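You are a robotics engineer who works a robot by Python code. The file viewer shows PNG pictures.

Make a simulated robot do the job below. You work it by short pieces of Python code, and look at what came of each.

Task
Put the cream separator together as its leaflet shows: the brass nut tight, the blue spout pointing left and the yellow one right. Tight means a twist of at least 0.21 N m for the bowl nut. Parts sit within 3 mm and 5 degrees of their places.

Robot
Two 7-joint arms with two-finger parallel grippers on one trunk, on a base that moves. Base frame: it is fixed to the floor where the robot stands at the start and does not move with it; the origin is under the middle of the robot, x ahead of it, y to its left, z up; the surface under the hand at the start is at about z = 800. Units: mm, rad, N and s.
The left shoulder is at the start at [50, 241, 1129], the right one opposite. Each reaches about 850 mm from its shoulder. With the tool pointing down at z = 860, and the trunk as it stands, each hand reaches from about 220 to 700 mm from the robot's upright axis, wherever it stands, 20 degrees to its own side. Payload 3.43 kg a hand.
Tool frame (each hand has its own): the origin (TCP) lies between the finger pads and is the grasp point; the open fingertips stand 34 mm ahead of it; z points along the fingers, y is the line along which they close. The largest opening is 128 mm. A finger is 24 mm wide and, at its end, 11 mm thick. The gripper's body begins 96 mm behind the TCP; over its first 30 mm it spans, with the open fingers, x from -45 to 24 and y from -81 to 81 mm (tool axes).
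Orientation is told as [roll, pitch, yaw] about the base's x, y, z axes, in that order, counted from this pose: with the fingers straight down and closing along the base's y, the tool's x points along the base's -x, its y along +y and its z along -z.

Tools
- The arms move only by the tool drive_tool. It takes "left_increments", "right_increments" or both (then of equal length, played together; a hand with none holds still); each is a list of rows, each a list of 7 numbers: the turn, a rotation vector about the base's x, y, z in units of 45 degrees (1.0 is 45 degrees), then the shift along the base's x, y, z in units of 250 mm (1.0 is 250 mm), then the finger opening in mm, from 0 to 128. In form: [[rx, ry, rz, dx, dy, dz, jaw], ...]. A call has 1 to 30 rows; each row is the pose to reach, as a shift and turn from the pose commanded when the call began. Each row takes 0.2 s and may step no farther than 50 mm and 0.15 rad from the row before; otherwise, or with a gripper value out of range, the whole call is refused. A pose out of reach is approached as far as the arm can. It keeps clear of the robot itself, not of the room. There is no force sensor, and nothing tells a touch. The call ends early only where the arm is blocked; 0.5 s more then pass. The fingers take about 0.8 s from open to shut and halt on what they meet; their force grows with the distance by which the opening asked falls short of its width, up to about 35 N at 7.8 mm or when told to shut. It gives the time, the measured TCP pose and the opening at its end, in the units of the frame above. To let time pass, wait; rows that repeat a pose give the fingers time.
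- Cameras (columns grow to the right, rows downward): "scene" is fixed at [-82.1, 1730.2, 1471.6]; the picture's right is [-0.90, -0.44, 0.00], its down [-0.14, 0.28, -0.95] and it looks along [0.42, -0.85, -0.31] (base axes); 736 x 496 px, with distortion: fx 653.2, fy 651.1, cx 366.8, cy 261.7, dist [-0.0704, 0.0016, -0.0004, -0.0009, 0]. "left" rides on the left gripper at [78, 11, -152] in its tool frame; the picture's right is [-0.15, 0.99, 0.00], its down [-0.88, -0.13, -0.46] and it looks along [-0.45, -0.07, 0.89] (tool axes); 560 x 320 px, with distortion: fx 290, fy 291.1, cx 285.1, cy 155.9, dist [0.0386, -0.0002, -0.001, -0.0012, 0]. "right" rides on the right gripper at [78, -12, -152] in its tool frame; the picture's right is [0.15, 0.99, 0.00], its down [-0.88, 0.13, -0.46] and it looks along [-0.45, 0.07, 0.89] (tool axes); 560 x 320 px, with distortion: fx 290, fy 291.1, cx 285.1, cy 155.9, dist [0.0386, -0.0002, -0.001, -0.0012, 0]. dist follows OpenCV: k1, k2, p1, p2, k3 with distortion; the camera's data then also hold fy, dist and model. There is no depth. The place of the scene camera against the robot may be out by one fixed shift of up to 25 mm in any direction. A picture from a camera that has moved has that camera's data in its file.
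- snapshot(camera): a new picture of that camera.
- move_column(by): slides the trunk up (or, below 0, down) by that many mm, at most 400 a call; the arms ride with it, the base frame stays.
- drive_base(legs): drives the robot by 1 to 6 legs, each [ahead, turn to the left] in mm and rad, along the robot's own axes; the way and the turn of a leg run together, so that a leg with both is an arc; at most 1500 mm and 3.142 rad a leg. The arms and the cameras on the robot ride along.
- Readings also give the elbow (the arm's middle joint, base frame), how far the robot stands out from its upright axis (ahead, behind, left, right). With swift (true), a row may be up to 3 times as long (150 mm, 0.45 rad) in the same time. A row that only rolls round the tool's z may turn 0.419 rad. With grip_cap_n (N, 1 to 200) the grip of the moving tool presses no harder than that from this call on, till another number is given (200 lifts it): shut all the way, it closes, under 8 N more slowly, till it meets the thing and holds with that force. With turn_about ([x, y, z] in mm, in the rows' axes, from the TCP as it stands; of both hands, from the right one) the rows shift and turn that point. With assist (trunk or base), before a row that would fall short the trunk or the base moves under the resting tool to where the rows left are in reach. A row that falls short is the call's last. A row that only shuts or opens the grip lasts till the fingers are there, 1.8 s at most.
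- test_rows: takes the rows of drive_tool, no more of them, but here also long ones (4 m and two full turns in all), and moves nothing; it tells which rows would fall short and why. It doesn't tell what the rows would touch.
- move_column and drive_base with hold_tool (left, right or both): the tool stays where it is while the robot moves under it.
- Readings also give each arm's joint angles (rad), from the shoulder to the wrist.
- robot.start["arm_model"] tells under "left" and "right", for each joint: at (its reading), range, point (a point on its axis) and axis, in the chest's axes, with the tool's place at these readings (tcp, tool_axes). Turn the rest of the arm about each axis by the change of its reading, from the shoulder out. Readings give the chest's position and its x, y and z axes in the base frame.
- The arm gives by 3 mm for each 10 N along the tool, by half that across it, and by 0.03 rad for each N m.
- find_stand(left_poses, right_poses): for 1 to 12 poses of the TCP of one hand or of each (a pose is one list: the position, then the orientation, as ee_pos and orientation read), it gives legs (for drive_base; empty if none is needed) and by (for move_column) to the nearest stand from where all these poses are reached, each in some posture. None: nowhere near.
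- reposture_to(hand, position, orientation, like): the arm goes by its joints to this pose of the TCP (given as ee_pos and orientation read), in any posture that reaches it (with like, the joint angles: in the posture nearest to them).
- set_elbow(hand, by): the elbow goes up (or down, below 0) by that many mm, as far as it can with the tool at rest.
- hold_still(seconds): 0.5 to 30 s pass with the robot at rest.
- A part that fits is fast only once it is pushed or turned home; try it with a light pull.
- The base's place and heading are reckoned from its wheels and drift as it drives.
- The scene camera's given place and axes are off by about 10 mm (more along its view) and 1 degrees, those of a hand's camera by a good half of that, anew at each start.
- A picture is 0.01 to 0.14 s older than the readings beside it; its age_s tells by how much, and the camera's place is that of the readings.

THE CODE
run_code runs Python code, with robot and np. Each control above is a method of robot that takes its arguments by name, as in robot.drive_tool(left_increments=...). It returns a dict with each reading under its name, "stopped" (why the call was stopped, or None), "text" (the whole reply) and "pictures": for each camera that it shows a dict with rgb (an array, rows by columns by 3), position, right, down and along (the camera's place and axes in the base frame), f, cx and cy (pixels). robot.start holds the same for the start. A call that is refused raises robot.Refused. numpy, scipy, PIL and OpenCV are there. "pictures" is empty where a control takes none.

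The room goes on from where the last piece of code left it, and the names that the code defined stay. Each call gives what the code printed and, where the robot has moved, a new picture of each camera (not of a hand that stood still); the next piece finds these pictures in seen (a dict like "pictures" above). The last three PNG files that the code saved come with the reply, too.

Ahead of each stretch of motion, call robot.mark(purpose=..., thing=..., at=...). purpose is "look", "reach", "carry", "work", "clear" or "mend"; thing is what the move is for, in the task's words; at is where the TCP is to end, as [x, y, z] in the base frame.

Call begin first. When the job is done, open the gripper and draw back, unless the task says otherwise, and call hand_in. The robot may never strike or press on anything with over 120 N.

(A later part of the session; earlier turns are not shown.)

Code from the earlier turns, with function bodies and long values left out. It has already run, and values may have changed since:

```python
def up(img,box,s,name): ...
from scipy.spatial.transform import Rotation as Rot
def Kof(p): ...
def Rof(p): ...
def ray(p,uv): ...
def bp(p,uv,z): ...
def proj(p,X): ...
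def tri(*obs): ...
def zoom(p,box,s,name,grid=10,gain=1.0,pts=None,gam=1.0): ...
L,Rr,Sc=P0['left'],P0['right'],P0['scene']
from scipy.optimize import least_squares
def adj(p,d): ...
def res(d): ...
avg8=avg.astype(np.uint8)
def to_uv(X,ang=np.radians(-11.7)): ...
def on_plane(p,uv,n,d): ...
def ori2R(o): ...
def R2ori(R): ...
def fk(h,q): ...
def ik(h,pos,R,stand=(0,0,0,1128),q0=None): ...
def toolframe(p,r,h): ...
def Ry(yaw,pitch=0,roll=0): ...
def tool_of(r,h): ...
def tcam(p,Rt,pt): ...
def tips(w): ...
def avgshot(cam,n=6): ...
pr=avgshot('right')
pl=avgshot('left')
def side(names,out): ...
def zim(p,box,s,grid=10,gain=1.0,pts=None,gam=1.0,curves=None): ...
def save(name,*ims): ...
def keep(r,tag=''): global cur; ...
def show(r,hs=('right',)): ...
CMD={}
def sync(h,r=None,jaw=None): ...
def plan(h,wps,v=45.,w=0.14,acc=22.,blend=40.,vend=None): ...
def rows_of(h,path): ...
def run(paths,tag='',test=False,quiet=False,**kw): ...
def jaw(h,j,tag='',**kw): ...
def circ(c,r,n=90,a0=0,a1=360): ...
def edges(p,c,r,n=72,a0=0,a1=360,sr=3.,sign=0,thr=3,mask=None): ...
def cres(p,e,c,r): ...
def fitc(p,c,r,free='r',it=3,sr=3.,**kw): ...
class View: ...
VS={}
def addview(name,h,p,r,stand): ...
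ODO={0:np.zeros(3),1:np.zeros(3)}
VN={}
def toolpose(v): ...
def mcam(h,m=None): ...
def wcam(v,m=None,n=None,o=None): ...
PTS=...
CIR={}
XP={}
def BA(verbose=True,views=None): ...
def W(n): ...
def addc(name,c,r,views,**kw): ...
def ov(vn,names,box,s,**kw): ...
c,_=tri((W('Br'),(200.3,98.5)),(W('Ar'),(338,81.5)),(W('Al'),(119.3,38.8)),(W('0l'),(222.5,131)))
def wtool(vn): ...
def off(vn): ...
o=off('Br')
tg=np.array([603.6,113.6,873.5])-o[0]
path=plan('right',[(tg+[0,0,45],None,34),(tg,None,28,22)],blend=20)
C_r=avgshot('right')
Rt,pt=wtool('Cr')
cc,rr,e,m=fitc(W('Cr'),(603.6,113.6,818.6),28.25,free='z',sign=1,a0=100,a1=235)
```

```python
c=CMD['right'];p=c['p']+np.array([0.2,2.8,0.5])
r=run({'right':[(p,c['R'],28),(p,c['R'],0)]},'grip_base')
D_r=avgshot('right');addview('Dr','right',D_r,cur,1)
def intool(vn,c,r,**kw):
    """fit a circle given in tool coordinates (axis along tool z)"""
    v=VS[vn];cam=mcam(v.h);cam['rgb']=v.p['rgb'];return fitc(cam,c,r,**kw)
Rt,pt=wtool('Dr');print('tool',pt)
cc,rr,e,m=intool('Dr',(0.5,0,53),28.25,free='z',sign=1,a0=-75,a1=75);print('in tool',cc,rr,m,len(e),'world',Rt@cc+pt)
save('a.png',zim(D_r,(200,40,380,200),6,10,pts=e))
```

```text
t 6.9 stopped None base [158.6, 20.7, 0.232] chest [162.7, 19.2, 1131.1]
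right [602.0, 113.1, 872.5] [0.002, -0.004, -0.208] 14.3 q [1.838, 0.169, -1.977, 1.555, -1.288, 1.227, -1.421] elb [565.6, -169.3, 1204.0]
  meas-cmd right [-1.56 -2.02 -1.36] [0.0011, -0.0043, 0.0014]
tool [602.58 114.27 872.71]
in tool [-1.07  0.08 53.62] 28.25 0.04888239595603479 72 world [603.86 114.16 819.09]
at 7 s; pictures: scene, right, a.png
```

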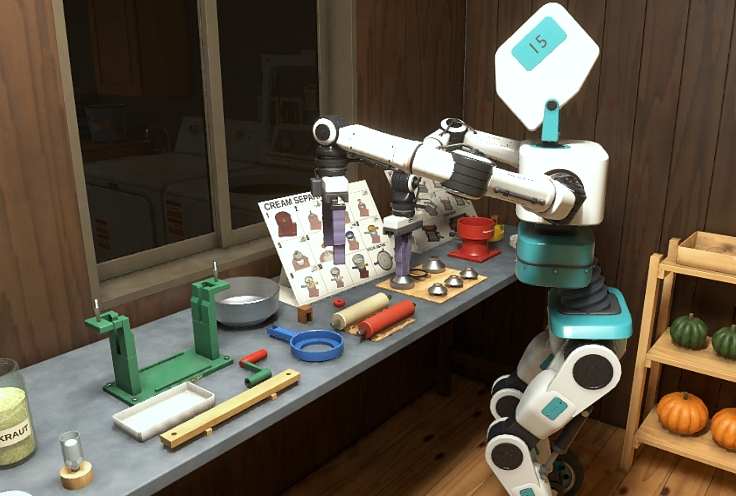

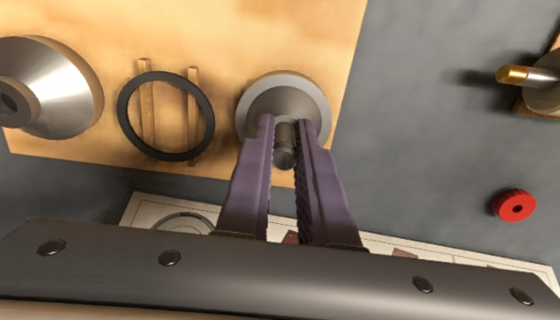

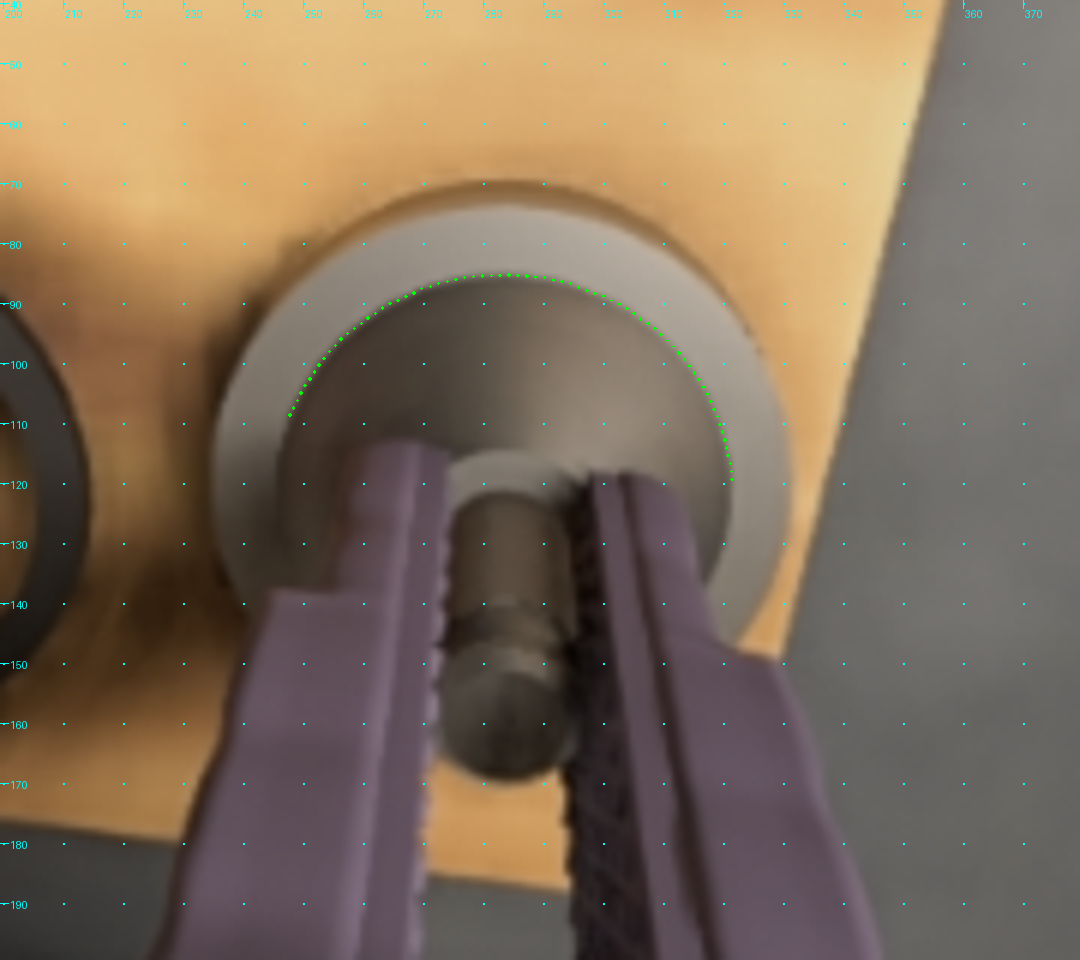

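```python
addc('b_foot',None,None,[('Cr',dict(a0=100,a1=235)),('Dr',dict(a0=100,a1=235))],sign=1,sr=2)
addc('ring_o',None,None,[('Cr',dict(a0=130,a1=380)),('Dr',dict())],sign=1,sr=2.5)
for z in (910,920,930):
    X=bp(W('0r'),[(223,93.5),(260,133),(225,164.5),(188,139)],z);A=np.c_[2*X[:,:2],np.ones(4)];s=np.linalg.lstsq(A,(X[:,:2]**2).sum(1),rcond=None)[0];print(z,s[:2],np.sqrt(s[2]+s[:2]@s[:2]))
print(tri((W('0r'),(226.8,124)),(W('0l'),(1.5,122.5))))
# refit scene camera to the adjusted points
scp={'board_nr':(487,276.8),'board_nl':(440.5,302.8),'board_fl':(374.5,285),'disc1':(468.3,268),'disc2':(453.3,275.7),'disc3':(437,283.7),'hoodtop':(433.2,256.5),'stemtop':(402.3,260),'knob':(338.7,300.8),'screw':(479.5,257.2),'leaf_bl':(299,306),'wr_br':(419.5,252.3)}
BA(False)
Xs=np.array([XP[k] for k in scp]);us=np.array(list(scp.values()))
dsc=least_squares(res,np.zeros(6)).x;Sc2=adj(Sc,dsc);print(dsc[:3],np.degrees(dsc[3:]),(proj(Sc2,Xs)-us).T)
Sc2['rgb']=avg8
save('a.png',zim(avg8,(440,205,510,270),12,10,pts=np.vstack([proj(Sc2,circ((515.5,-278,z),r,48)) for z,r in((920,60),(872,60))])),zim(pr,(180,80,280,175),7,10,gam=0.7,pts=proj(W('0r'),circ((515.5,-278,920),60,48))))
```

```text
b_foot Cr [603.59 114.01 818.92] 28.33 72 0.02
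b_foot Dr [603.82 114.16 818.92] 28.2 72 0.01
ring_o Cr [597.93  26.95 813.58] 36.2 69 0.2
ring_o Dr [597.92  26.07 813.58] 36.03 71 0.22
910 [ 513.84 -277.01] 60.40242612341113
920 [ 509.47 -275.43] 59.01757199031732
930 [ 505.1  -273.84] 57.63271785723106
(array([ 514.75, -276.75,  874.54]), [array([ 0.1, -0.3]), array([0. , 0.4])])
[ -6.19  -3.37 -11.74] [ 0.44 -0.18  0.39] [[-0.15  0.05 -0.39  0.05  0.1   0.41  0.16  0.07 -0.41 -0.41  0.48  0.  ]
 [ 0.06 -0.3   0.17  0.51  0.04  0.39  0.24 -0.27 -0.19 -0.31  0.11 -0.43]]
at 7 s; pictures: a.png
```

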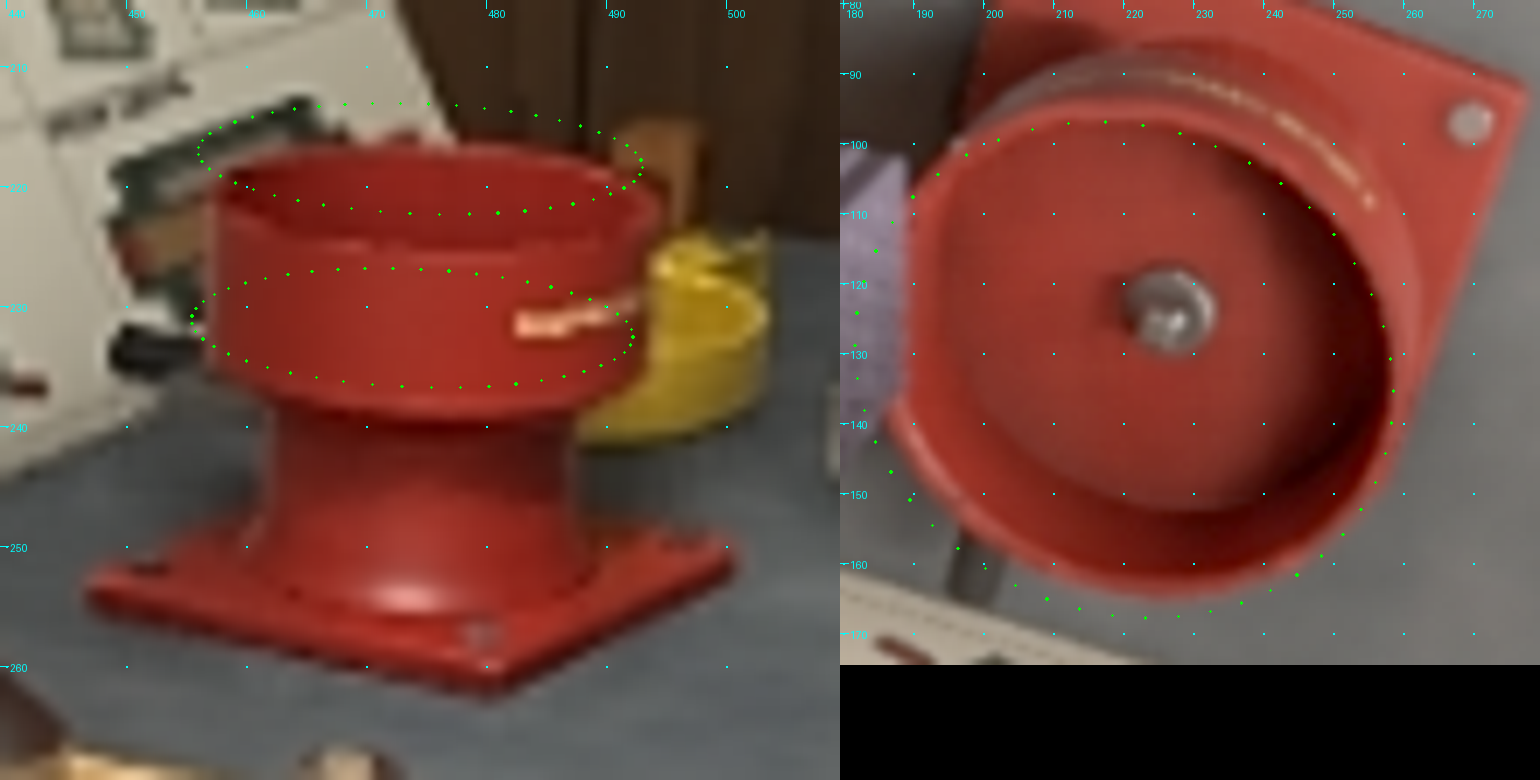

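```python
robot.mark(purpose='carry',thing='bowl base',at=[514,-277,942])
p=CMD['right']['p']
path=plan('right',[(p+[0,0,85],None,0),((560,-90,1000),None,0),((528,-207,1003),None,0)],blend=[55,60])
run({'right':path},test=True)
r=run({'right':path},'pre_housing')
E_r=avgshot('right');addview('Er','right',E_r,cur,1)
cc,rr,e,m=intool('Er',(-1,0,53.6),28.25,free='z',sign=1,a0=-75,a1=75);print('in tool',cc,rr,m,len(e))
o=off('Er');print(o[0],o[1]*1000)
save('a.png',zim(E_r,(100,0,350,170),6,10,pts=proj(W('Er'),circ((514.5,-277,909),60.5,48))))
```

```text
12 rows: every row is in reach
t 9.6 stopped None base [158.6, 20.7, 0.232] chest [162.8, 18.9, 1130.7]
right [527.4, -208.3, 1002.6] [0.005, -0.003, -0.207] 14.3 q [2.309, 1.344, -1.927, 2.316, -1.206, 1.726, -1.731] elb [401.3, -474.9, 1182.6]
  meas-cmd right [-0.6 -1.3 -0.4] [0.0043, -0.004, 0.0024]
in tool [-0.58  0.14 51.76] 28.25 0.005389094362961825 45
[-1.06 -0.67 -0.15] [ 3.21 -4.02  1.83]
at 10 s; pictures: scene, right, a.png
```

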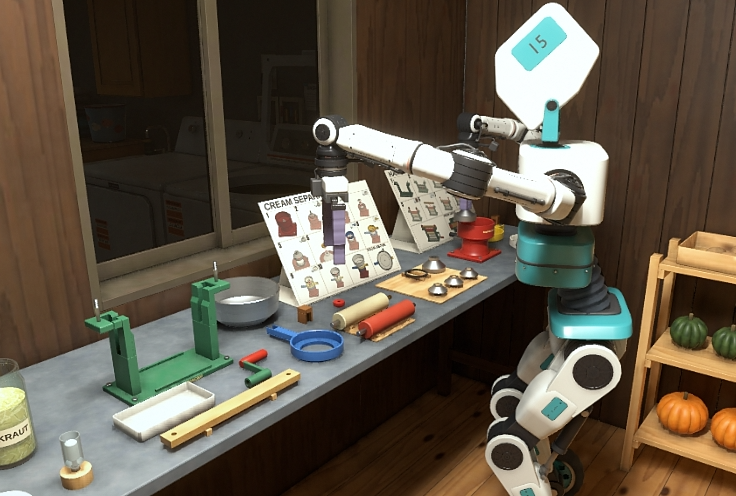

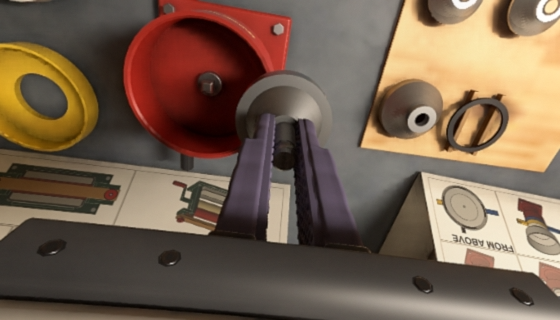

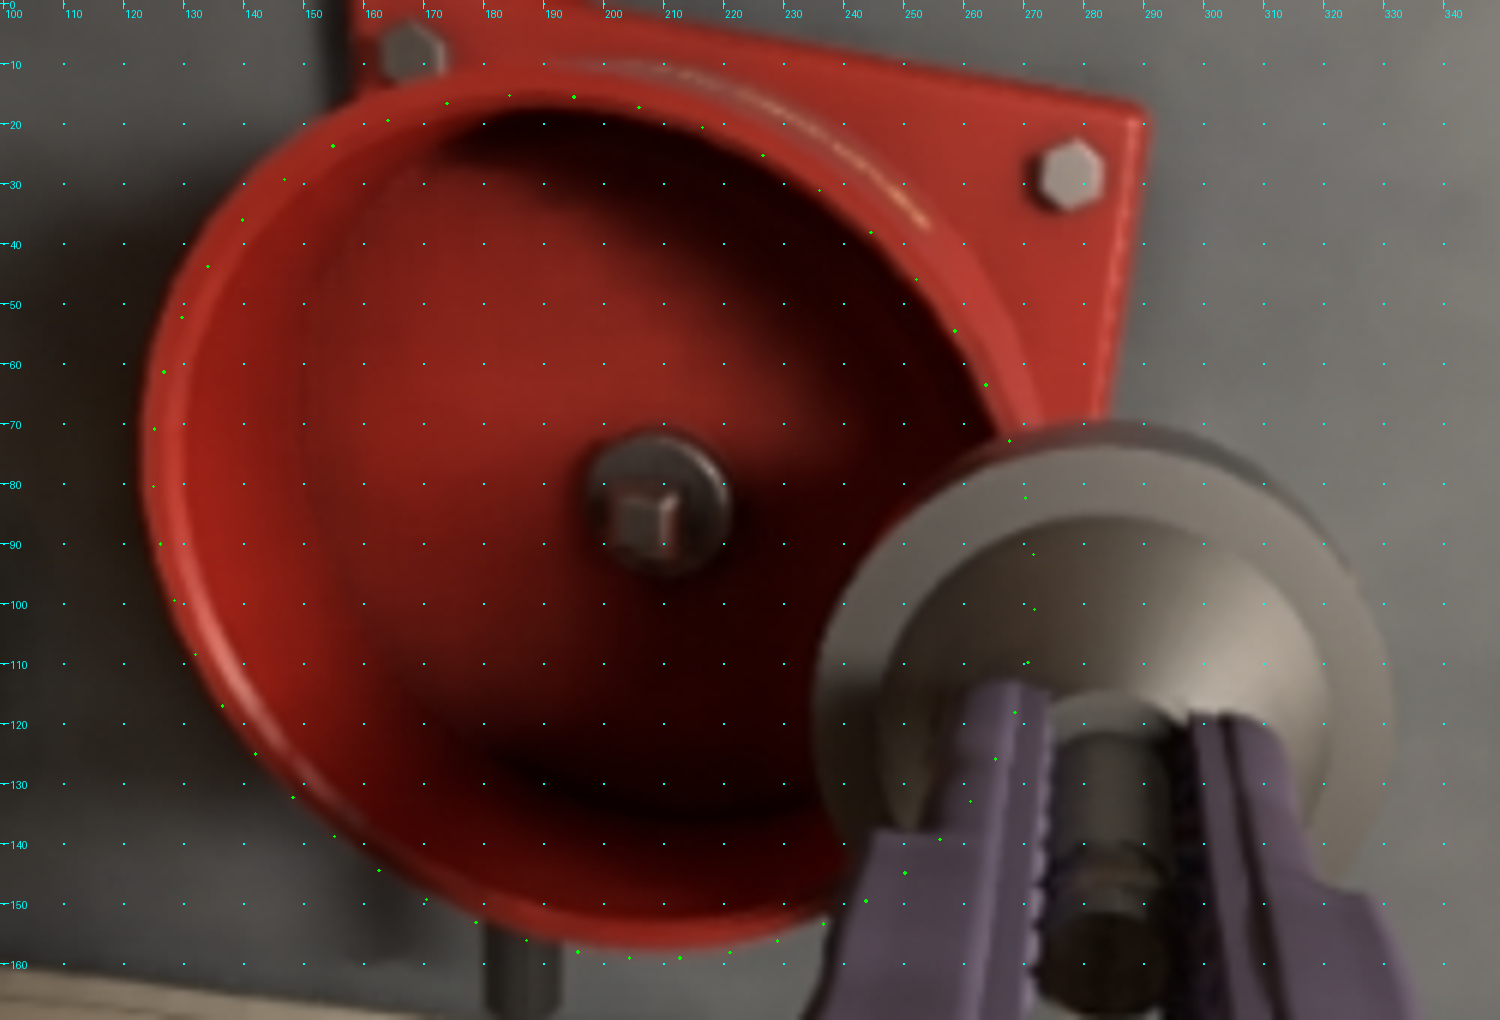

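```python
PTS['screw']['Er']=(278,28.4);PTS['screw_nr']={'0r':(209.2,74.3),'Er':(168,8.3)}
save('a.png',zim(E_r,(188,62,230,104),22,5,gam=0.6,gain=1.5),zim(pr,(212,110,242,140),22,5,gam=0.7))
save('b.png',zim(E_r,(345,0,530,200),6,10))
```

```text
at 10 s; pictures: a.png, b.png
```

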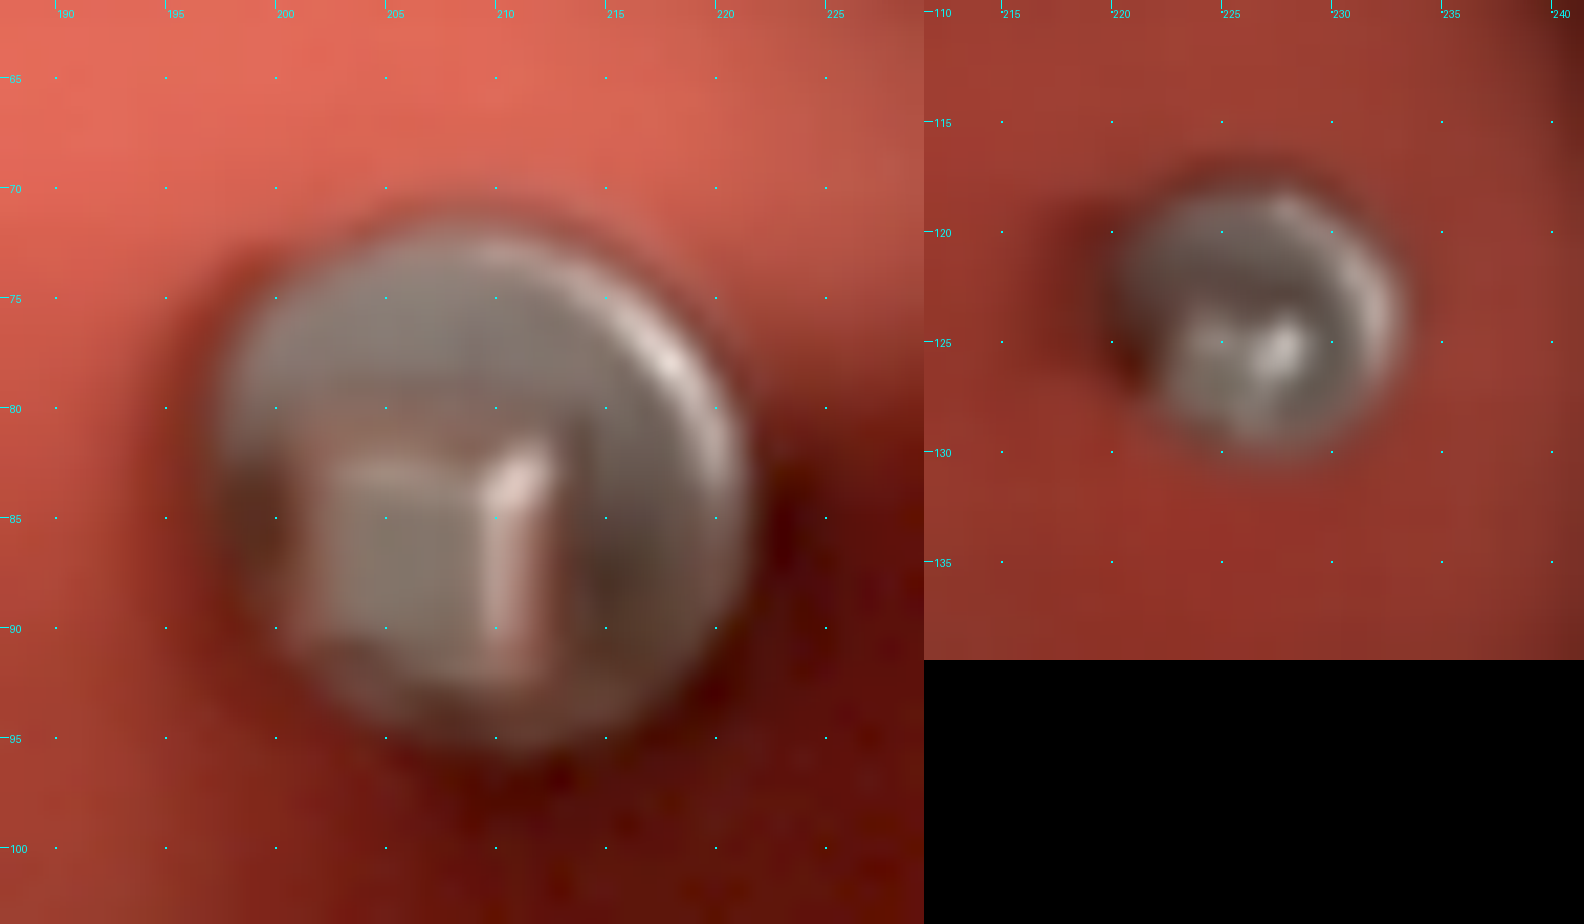

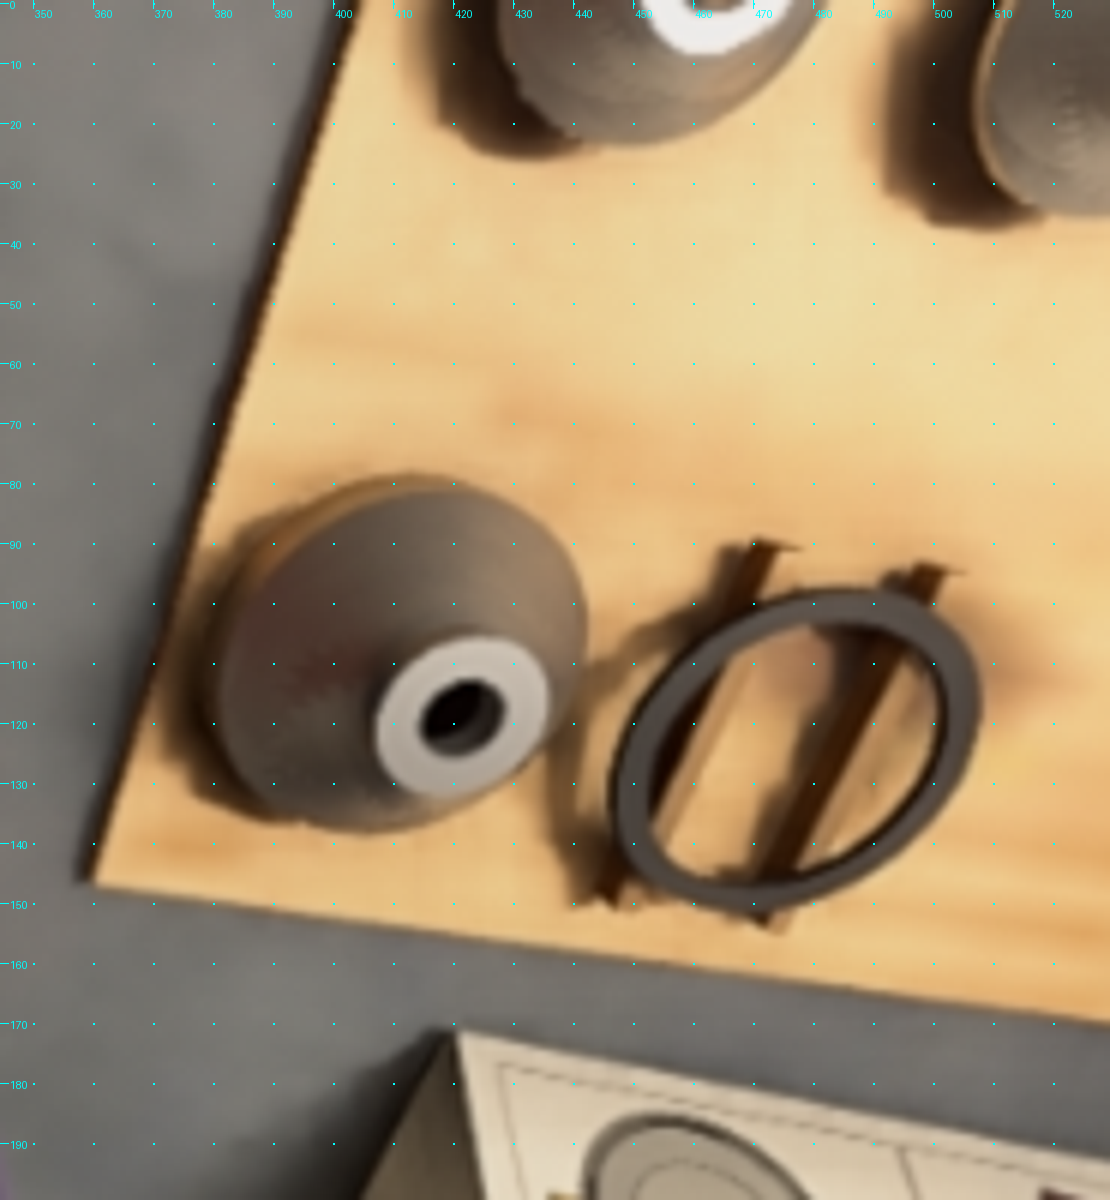

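```python
PTS['board_fr']['Er']=(359.8,146.7);PTS['leaf_br']['Er']=(420.7,171.2);PTS['hoodtop']['Er']=(421.4,119)
PTS['peg']={'Er':(206,87.3),'0r':(225.3,126.7)}
fm=lambda u: not((u[0]>232 and u[1]>66 and u[0]<335))
addc('rim_i',(513,-277,909),57,[('Er',dict(mask=lambda u:fm(u) and not(u[0]<175 and u[1]<135))),('0r',dict(mask=lambda u:u[0]>212))],sign=1,sr=3.5)
addc('rim_o',(513,-277,909),61,[('Er',dict(mask=lambda u:fm(u) and (u[0]<155 or u[1]>140))),('0r',dict(mask=lambda u:u[1]>142))],sr=3)
addc('hood_t',(573,-56.3,842),15.7,['Er','Ar'],sign=-1,sr=2)
addc('hood_h',(573,-56.3,842),7.3,['Er','Ar'],sign=1,sr=2)
addc('ring_o',None,None,['Er'],sign=1,sr=2.5)
addc('collar',(513.5,-277.5,871),12,['Er','0r'],sr=2.5)
BA()
save('a.png',ov('Er',['rim_i','rim_o','collar'],(100,0,350,170),6))
```

```text
rim_i Er [ 512.15 -274.98  909.  ] 56.78 29 0.23
rim_i 0r [ 514.49 -275.86  909.  ] 56.81 44 0.11
rim_o Er [ 512.12 -276.83  909.  ] 61.46 32 0.11
rim_o 0r [ 515.67 -278.51  909.  ] 58.82 28 0.52
hood_t Er [573.36 -53.43 842.  ] 15.67 72 0.09
hood_t Ar [572.51 -54.82 842.  ] 15.75 72 0.0
hood_h Er [573.54 -53.19 842.  ] 7.59 72 0.01
hood_h Ar [572.45 -54.79 842.  ] 7.17 72 0.08
ring_o Er [597.3   28.04 814.74] 36.31 62 0.19
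collar Er [ 512.95 -278.07  871.  ] 11.71 59 0.22
collar 0r [ 515.81 -276.09  871.  ] 10.25 60 0.16
cost 327.787999250131 2041 finger [11.42 34.01]
right [-3.35  0.1   1.01] [-0.21  0.36 -0.18] sd [0.42 0.36 0.8 ] [0.08 0.11 0.09]
left [-1.76  2.31 -1.12] [-0.14  0.6   0.43] sd [0.53 0.54 0.82] [0.12 0.13 0.1 ]
odo {0: [2.4373, 0.9067, 0.0045], 1: [-0.0, -0.0, -0.0]}
 n 0r [0.6  0.54 0.44] [ 0.27 -0.74 -0.35]
 n 0l [-0.57 -0.53 -0.04] [-0.59  0.54 -0.01]
 n Ar [-0.21 -0.25  0.11] [ 0.09  0.44 -0.05]
 n Al [ 0.32  0.42 -0.07] [ 0.7  -0.25 -0.19]
 n Br [0.03 0.56 1.03] [-0.33 -0.17  0.4 ]
 n Bl [-0.16 -0.1  -0.07] [-0.03  0.13 -0.15]
 n Cr [-0.01 -0.31 -0.06] [ 0.39  0.46 -1.01]
 n Dr [-0.12 -0.2  -0.76] [0.36 0.06 0.35]
 n Er [ 0.13 -0.07 -0.45] [-0.65  0.18  0.46]
  board_nr [403.96 -64.19 801.02] [0.66 0.77 1.76]
  board_nl [457.73 189.02 800.7 ] [0.61 0.79 1.84]
  board_fr [ 622.41 -110.96  802.52] [0.64 0.55 1.18]
  board_fl [676.99 143.07 800.22] [0.82 0.62 1.78]
  leaf_br [665.76 -24.38 802.31] [0.64 0.52 1.18]
  screw [ 472.36 -209.77  811.8 ] [0.69 0.65 1.62]
  wr_br [ 677.34 -206.99  800.22] [1.62 0.93 3.53]
  stemtop [602.44 113.3  879.27] [0.58 0.45 1.47]
  knob [698.92 316.57 811.74] [0.78 0.63 1.33]
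  leaf_bl [781.7  378.84 804.03] [1.05 0.78 1.46]
  screw_fl [ 573.51 -232.07  811.15] [0.87 1.12 2.27]
  disc2 [469.31  54.02 832.01] [0.54 0.59 1.55]
  disc3 [486.77 137.45 831.62] [0.57 0.67 1.64]
  disc1 [451.4  -28.73 831.26] [0.64 0.69 1.65]
  hoodtop [571.92 -55.6  843.72] [0.51 0.47 1.06]
  nut [ 830.53 -148.29  803.79] [1.87 1.12 2.74]
  screw_nr [ 447.96 -319.95  817.31] [0.82 1.21 3.49]
  peg [ 510.41 -274.69  896.36] [1.19 1.1  3.92]
  b_foot [603.54 113.8  819.16  28.3 ] [0.49 0.37 1.2  0.1 ]
  b_top [602.72 114.05 834.87  11.74] [0.5  0.39 1.28 0.13]
  ring_o [597.06  26.82 814.28  35.77] [0.46 0.39 0.99 0.08]
  ring_i [597.12  26.4  814.09  27.93] [0.48 0.42 1.09 0.1 ]
  b_out [603.19 113.64 818.92  36.29] [0.55 0.41 1.27 0.17]
  rim_i [ 510.46 -273.33  915.77   55.29] [0.79 0.71 2.12 0.4 ]
  rim_o [ 514.11 -280.    901.58   62.8 ] [1.19 1.19 4.27 1.13]
  hood_t [572.24 -55.47 844.16  15.56] [0.51 0.47 1.22 0.1 ]
  hood_h [572.14 -55.56 844.85   7.37] [0.51 0.47 1.22 0.09]
  collar [ 509.23 -273.86  887.01   10.73] [0.8  0.7  2.36 0.11]
  big ('hoodtop', '0l') [-0.33  0.87]
  big ('rim_o', '0r') [-0.08  0.86]
  big ('collar', '0r') [-0.52  0.83]
  big ('tip', 'right') [-0.27  0.65 -0.   -0.38 -0.12 -0.54  0.15  0.55  1.25  0.12 -0.82 -0.52]
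at 10 s; pictures: a.png
```

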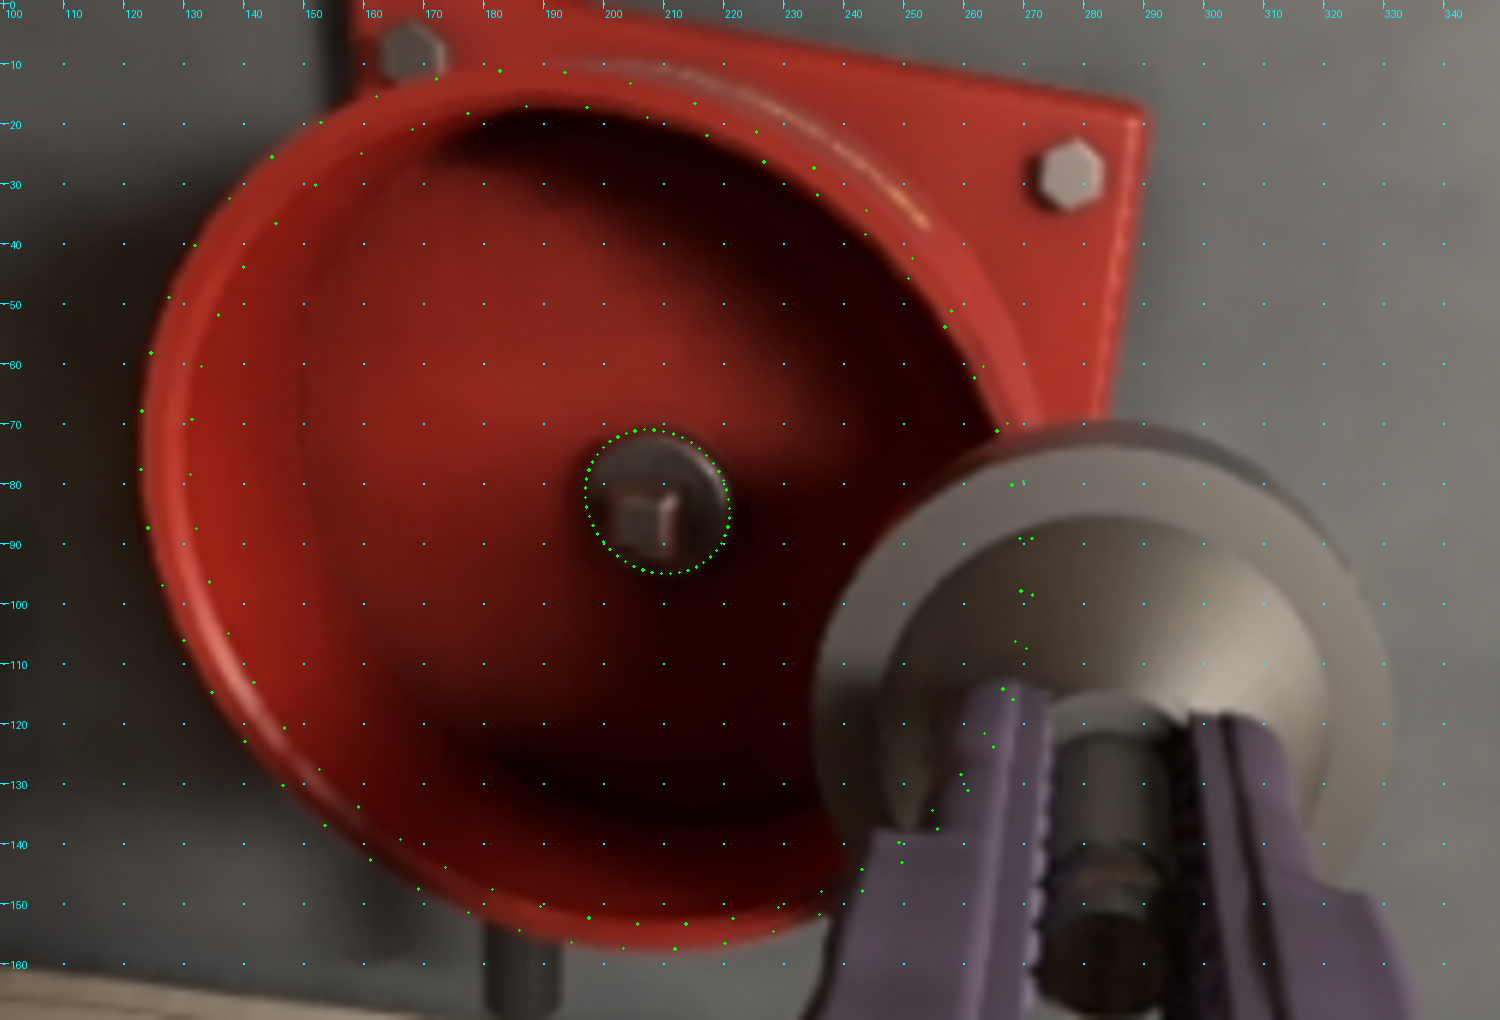

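```python
o=off('Er');print(o)
Rg=Rot.from_rotvec(-o[1]*0.7).as_matrix()@Ry(-12)
tg=np.array([512,-276,975.])-Ry(-12)@np.array([-0.9,0.1,0])-o[0]
path=plan('right',[(tg+[0,0,25],Rg,0),(tg,None,0,20)],blend=22,v=35)
r=run({'right':path},'over_peg')
F_r=avgshot('right');addview('Fr','right',F_r,cur,1)
cc,rr,e,m=intool('Fr',(-1,0,53.6),28.25,free='z',sign=1,a0=-75,a1=75);print('in tool',cc,rr,m,len(e))
o=off('Fr');print(o[0],o[1]*1000)
save('a.png',ov('Fr',['rim_i','rim_o'],(170,0,400,210),6))
save('b.png',zim(pl,(0,70,100,190),8,10,pts=np.vstack([proj(W('0l'),circ((512.5,-276,909),r,90)) for r in(57,61)])))
```

```text
(array([-0.93, -0.73, -0.6 ]), array([ 0., -0.,  0.]))
t 11.0 stopped None base [158.6, 20.7, 0.232] chest [162.8, 19.0, 1130.7]
right [511.9, -275.3, 975.6] [0.001, -0.004, -0.206] 14.3 q [2.274, 1.644, -1.915, 2.367, -1.344, 1.85, -1.939] elb [339.9, -504.5, 1122.2]
  meas-cmd right [-0.13 -0.12 -0.  ] [0.0019, -0.0068, 0.0051]
in tool [-0.71  0.13 52.22] 28.25 0.0468084282135538 44
[ 0.04  0.26 -0.43] [ 2.71 -7.11  4.07]
at 11 s; pictures: scene, right, a.png, b.png
```

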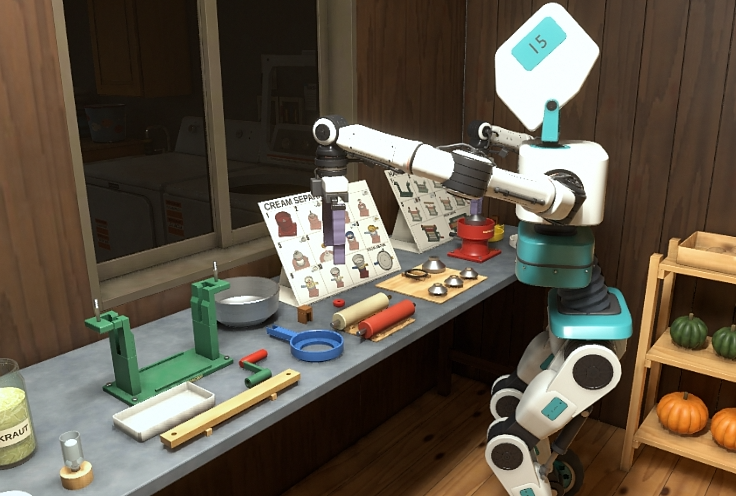

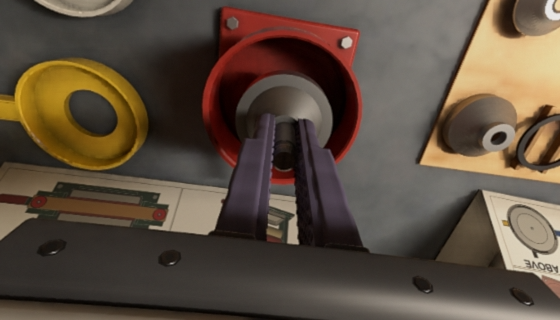

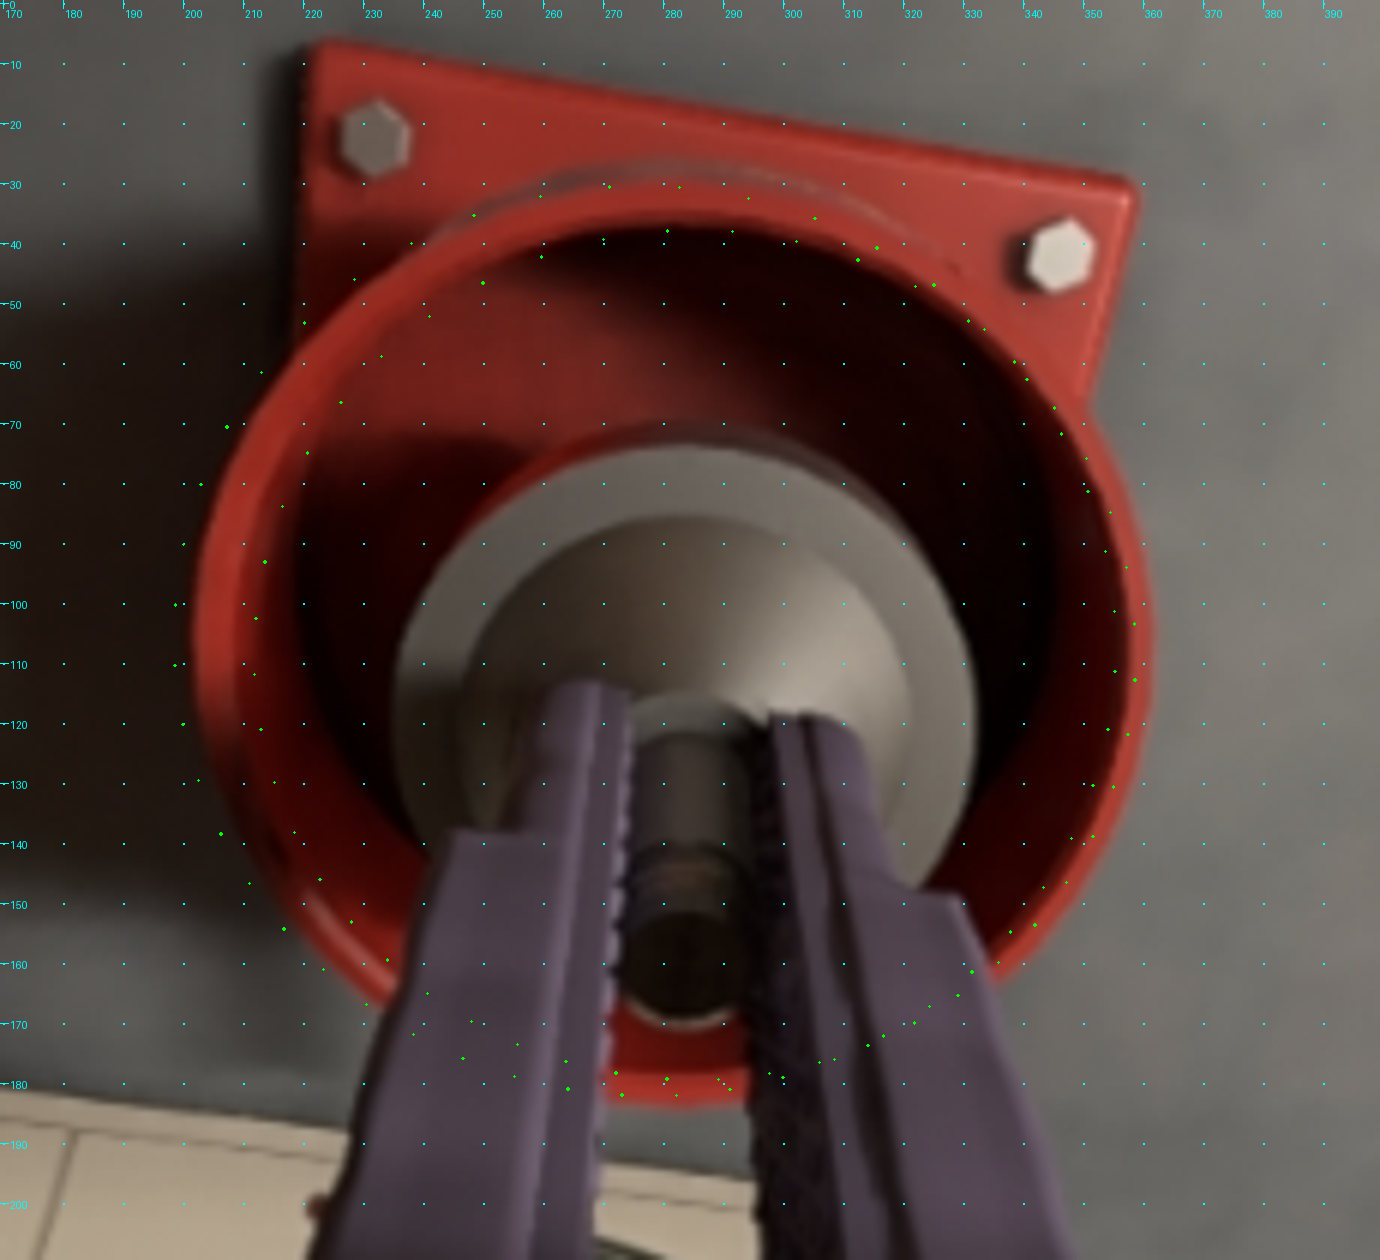

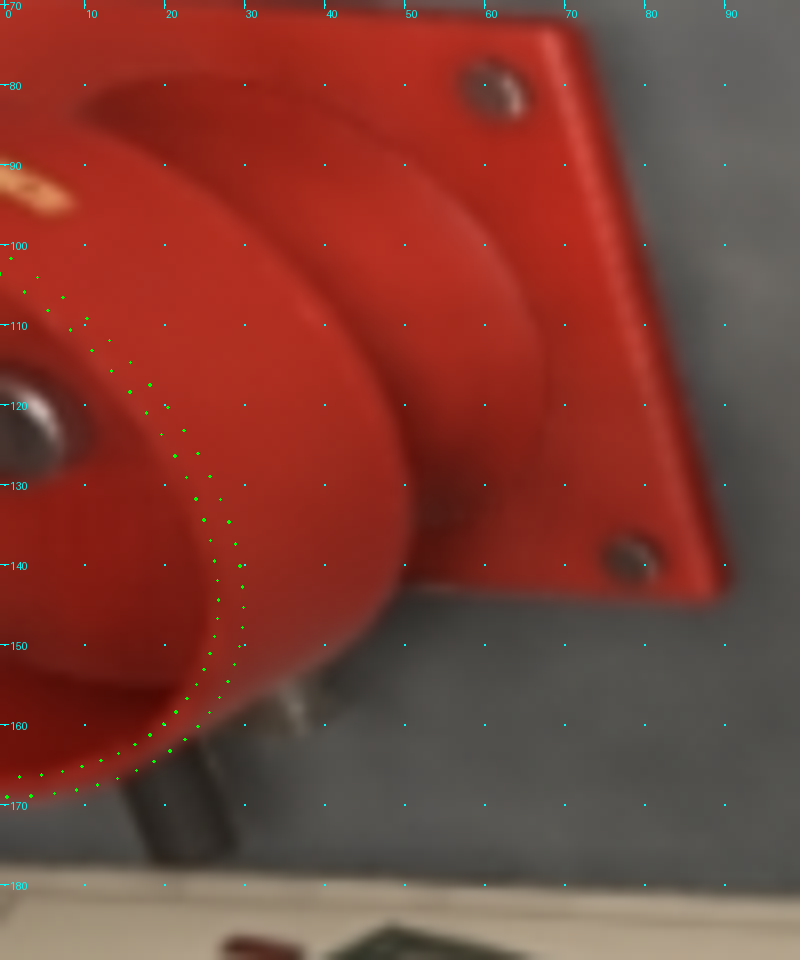

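```python
for k in('rim_i','rim_o','collar'):CIR.pop(k)
PTS['screw']['Fr']=(346.3,42);PTS['screw_nr']['Fr']=(232,22.5)
PTS['collar']={'Er':(209,83.2),'0r':(226.5,123.7),'0l':(0.8,122.5)}
nf=lambda u: not(u[1]>140 and (228<u[0]<272 or 291<u[0]<339))
addc('rim_o',(512,-276,911),60.8,[('Fr',dict(n=120,mask=lambda u:nf(u) and u[1]>72)),('Er',dict(n=120,mask=lambda u:fm(u) and (u[0]<150 or u[1]>140) and u[1]>25)),('0r',dict(mask=lambda u:u[1]>142 and u[0]<250))],sr=2.5)
addc('rim_i',(512,-276,911),57.5,[('Fr',dict(n=120,mask=lambda u:nf(u) and u[0]>262)),('Er',dict(n=120,mask=lambda u:fm(u) and u[0]>185)),('0r',dict(mask=lambda u:u[0]>225)),('0l',dict(n=120,sr=3))],sign=1,sr=2.5)
addc('hood_t',None,None,['Fr'],sign=-1,sr=2.5)
BA()
save('a.png',ov('Fr',['rim_i','rim_o'],(190,10,380,200),5),ov('Er',['rim_i','rim_o'],(110,0,290,170),5))
```

```text
rim_o Fr [ 511.55 -276.04  911.  ] 61.29 54 0.09
rim_o Er [ 511.63 -276.63  911.  ] 60.82 52 0.09
rim_o 0r [ 517.86 -278.62  911.  ] 55.5 26 0.29
rim_i Fr [ 511.25 -274.24  911.  ] 56.63 53 0.24
rim_i Er [ 511.57 -274.39  911.  ] 56.16 39 0.19
rim_i 0r [ 513.   -275.17  911.  ] 56.65 35 0.1
rim_i 0l [ 513.06 -274.81  911.  ] 55.36 40 0.1
hood_t Fr [572.43 -54.06 844.16] 15.64 65 0.08
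cost 293.0585522576541 2169 finger [11.42 34.  ]
right [-3.45  0.4   0.92] [-0.15  0.39 -0.11] sd [0.42 0.35 0.8 ] [0.08 0.11 0.08]
left [-1.48  2.67 -0.92] [-0.07  0.51  0.51] sd [0.5  0.52 0.81] [0.11 0.12 0.09]
odo {0: [1.9292, 1.6007, 0.0031], 1: [-0.0, -0.0, -0.0]}
 n 0r [0.67 0.65 0.62] [ 0.2  -1.24 -0.36]
 n 0l [-0.64 -0.62 -0.11] [-0.69  0.34 -0.03]
 n Ar [-0.28 -0.11  0.29] [ 0.39  0.55 -0.25]
 n Al [ 0.14  0.48 -0.13] [ 0.77 -0.06 -0.3 ]
 n Br [0.11 0.56 1.11] [-0.24 -0.28  0.19]
 n Bl [-0.14 -0.1  -0.06] [-0.04  0.13 -0.12]
 n Cr [ 0.02 -0.39 -0.02] [ 0.37  0.44 -1.04]
 n Dr [-0.09 -0.28 -0.72] [0.36 0.05 0.33]
 n Er [-0.24 -0.11  0.07] [-0.41  0.03  0.37]
 n Fr [ 0.49 -0.   -1.04] [-0.45  0.66  0.44]
  board_nr [403.57 -63.63 801.19] [0.62 0.72 1.68]
  board_nl [457.96 189.28 800.67] [0.6  0.77 1.81]
  board_fr [ 622.13 -111.12  802.72] [0.6  0.53 1.14]
  board_fl [677.11 142.8  800.38] [0.82 0.61 1.76]
  leaf_br [665.6  -24.59 802.49] [0.61 0.5  1.14]
  screw [ 471.93 -209.55  812.3 ] [0.58 0.5  1.37]
  wr_br [ 677.11 -207.28  799.73] [1.59 0.92 3.5 ]
  stemtop [602.46 113.27 879.41] [0.58 0.45 1.48]
  knob [699.26 316.31 811.7 ] [0.76 0.62 1.32]
  leaf_bl [782.17 378.48 803.88] [1.03 0.76 1.46]
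  screw_fl [ 572.91 -232.17  811.51] [0.8  1.09 2.16]
  disc2 [469.23  54.32 831.93] [0.53 0.57 1.51]
  disc3 [486.87 137.7  831.55] [0.56 0.65 1.61]
  disc1 [451.06 -28.3  831.45] [0.61 0.65 1.6 ]
  hoodtop [571.73 -55.62 843.93] [0.48 0.44 1.03]
  nut [ 829.48 -148.65  805.21] [1.8  1.1  2.64]
  screw_nr [ 447.65 -320.23  816.97] [0.69 0.81 2.59]
  peg [ 510.04 -274.84  896.13] [1.15 1.09 3.88]
  collar [ 511.21 -276.57  876.46] [0.66 0.74 1.5 ]
  b_foot [603.6  113.72 819.17  28.31] [0.48 0.37 1.17 0.1 ]
  b_top [602.8  113.99 834.86  11.75] [0.49 0.39 1.26 0.13]
  ring_o [596.98  26.74 814.44  35.77] [0.44 0.38 0.95 0.08]
  ring_i [597.05  26.29 814.16  27.94] [0.46 0.41 1.06 0.1 ]
  b_out [603.25 113.57 818.91  36.3 ] [0.54 0.41 1.24 0.17]
  hood_t [572.05 -55.58 844.6   15.56] [0.47 0.45 1.1  0.08]
  hood_h [571.97 -55.61 845.1    7.37] [0.48 0.46 1.16 0.09]
  rim_o [ 510.28 -275.98  914.94   59.8 ] [0.6  0.46 1.48 0.37]
  rim_i [ 510.99 -274.19  912.34   56.05] [0.52 0.46 1.01 0.17]
  big ('hoodtop', '0l') [-0.31  1.  ]
  big ('hoodtop', '0r') [0.16 0.86]
  big ('rim_o', '0r') [-0.48  0.91]
  big ('tip', 'right') [-0.29  0.7   0.02 -0.35 -0.13 -0.65  0.18  0.46  1.19  0.1  -0.88 -0.59]
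at 11 s; pictures: a.png
```

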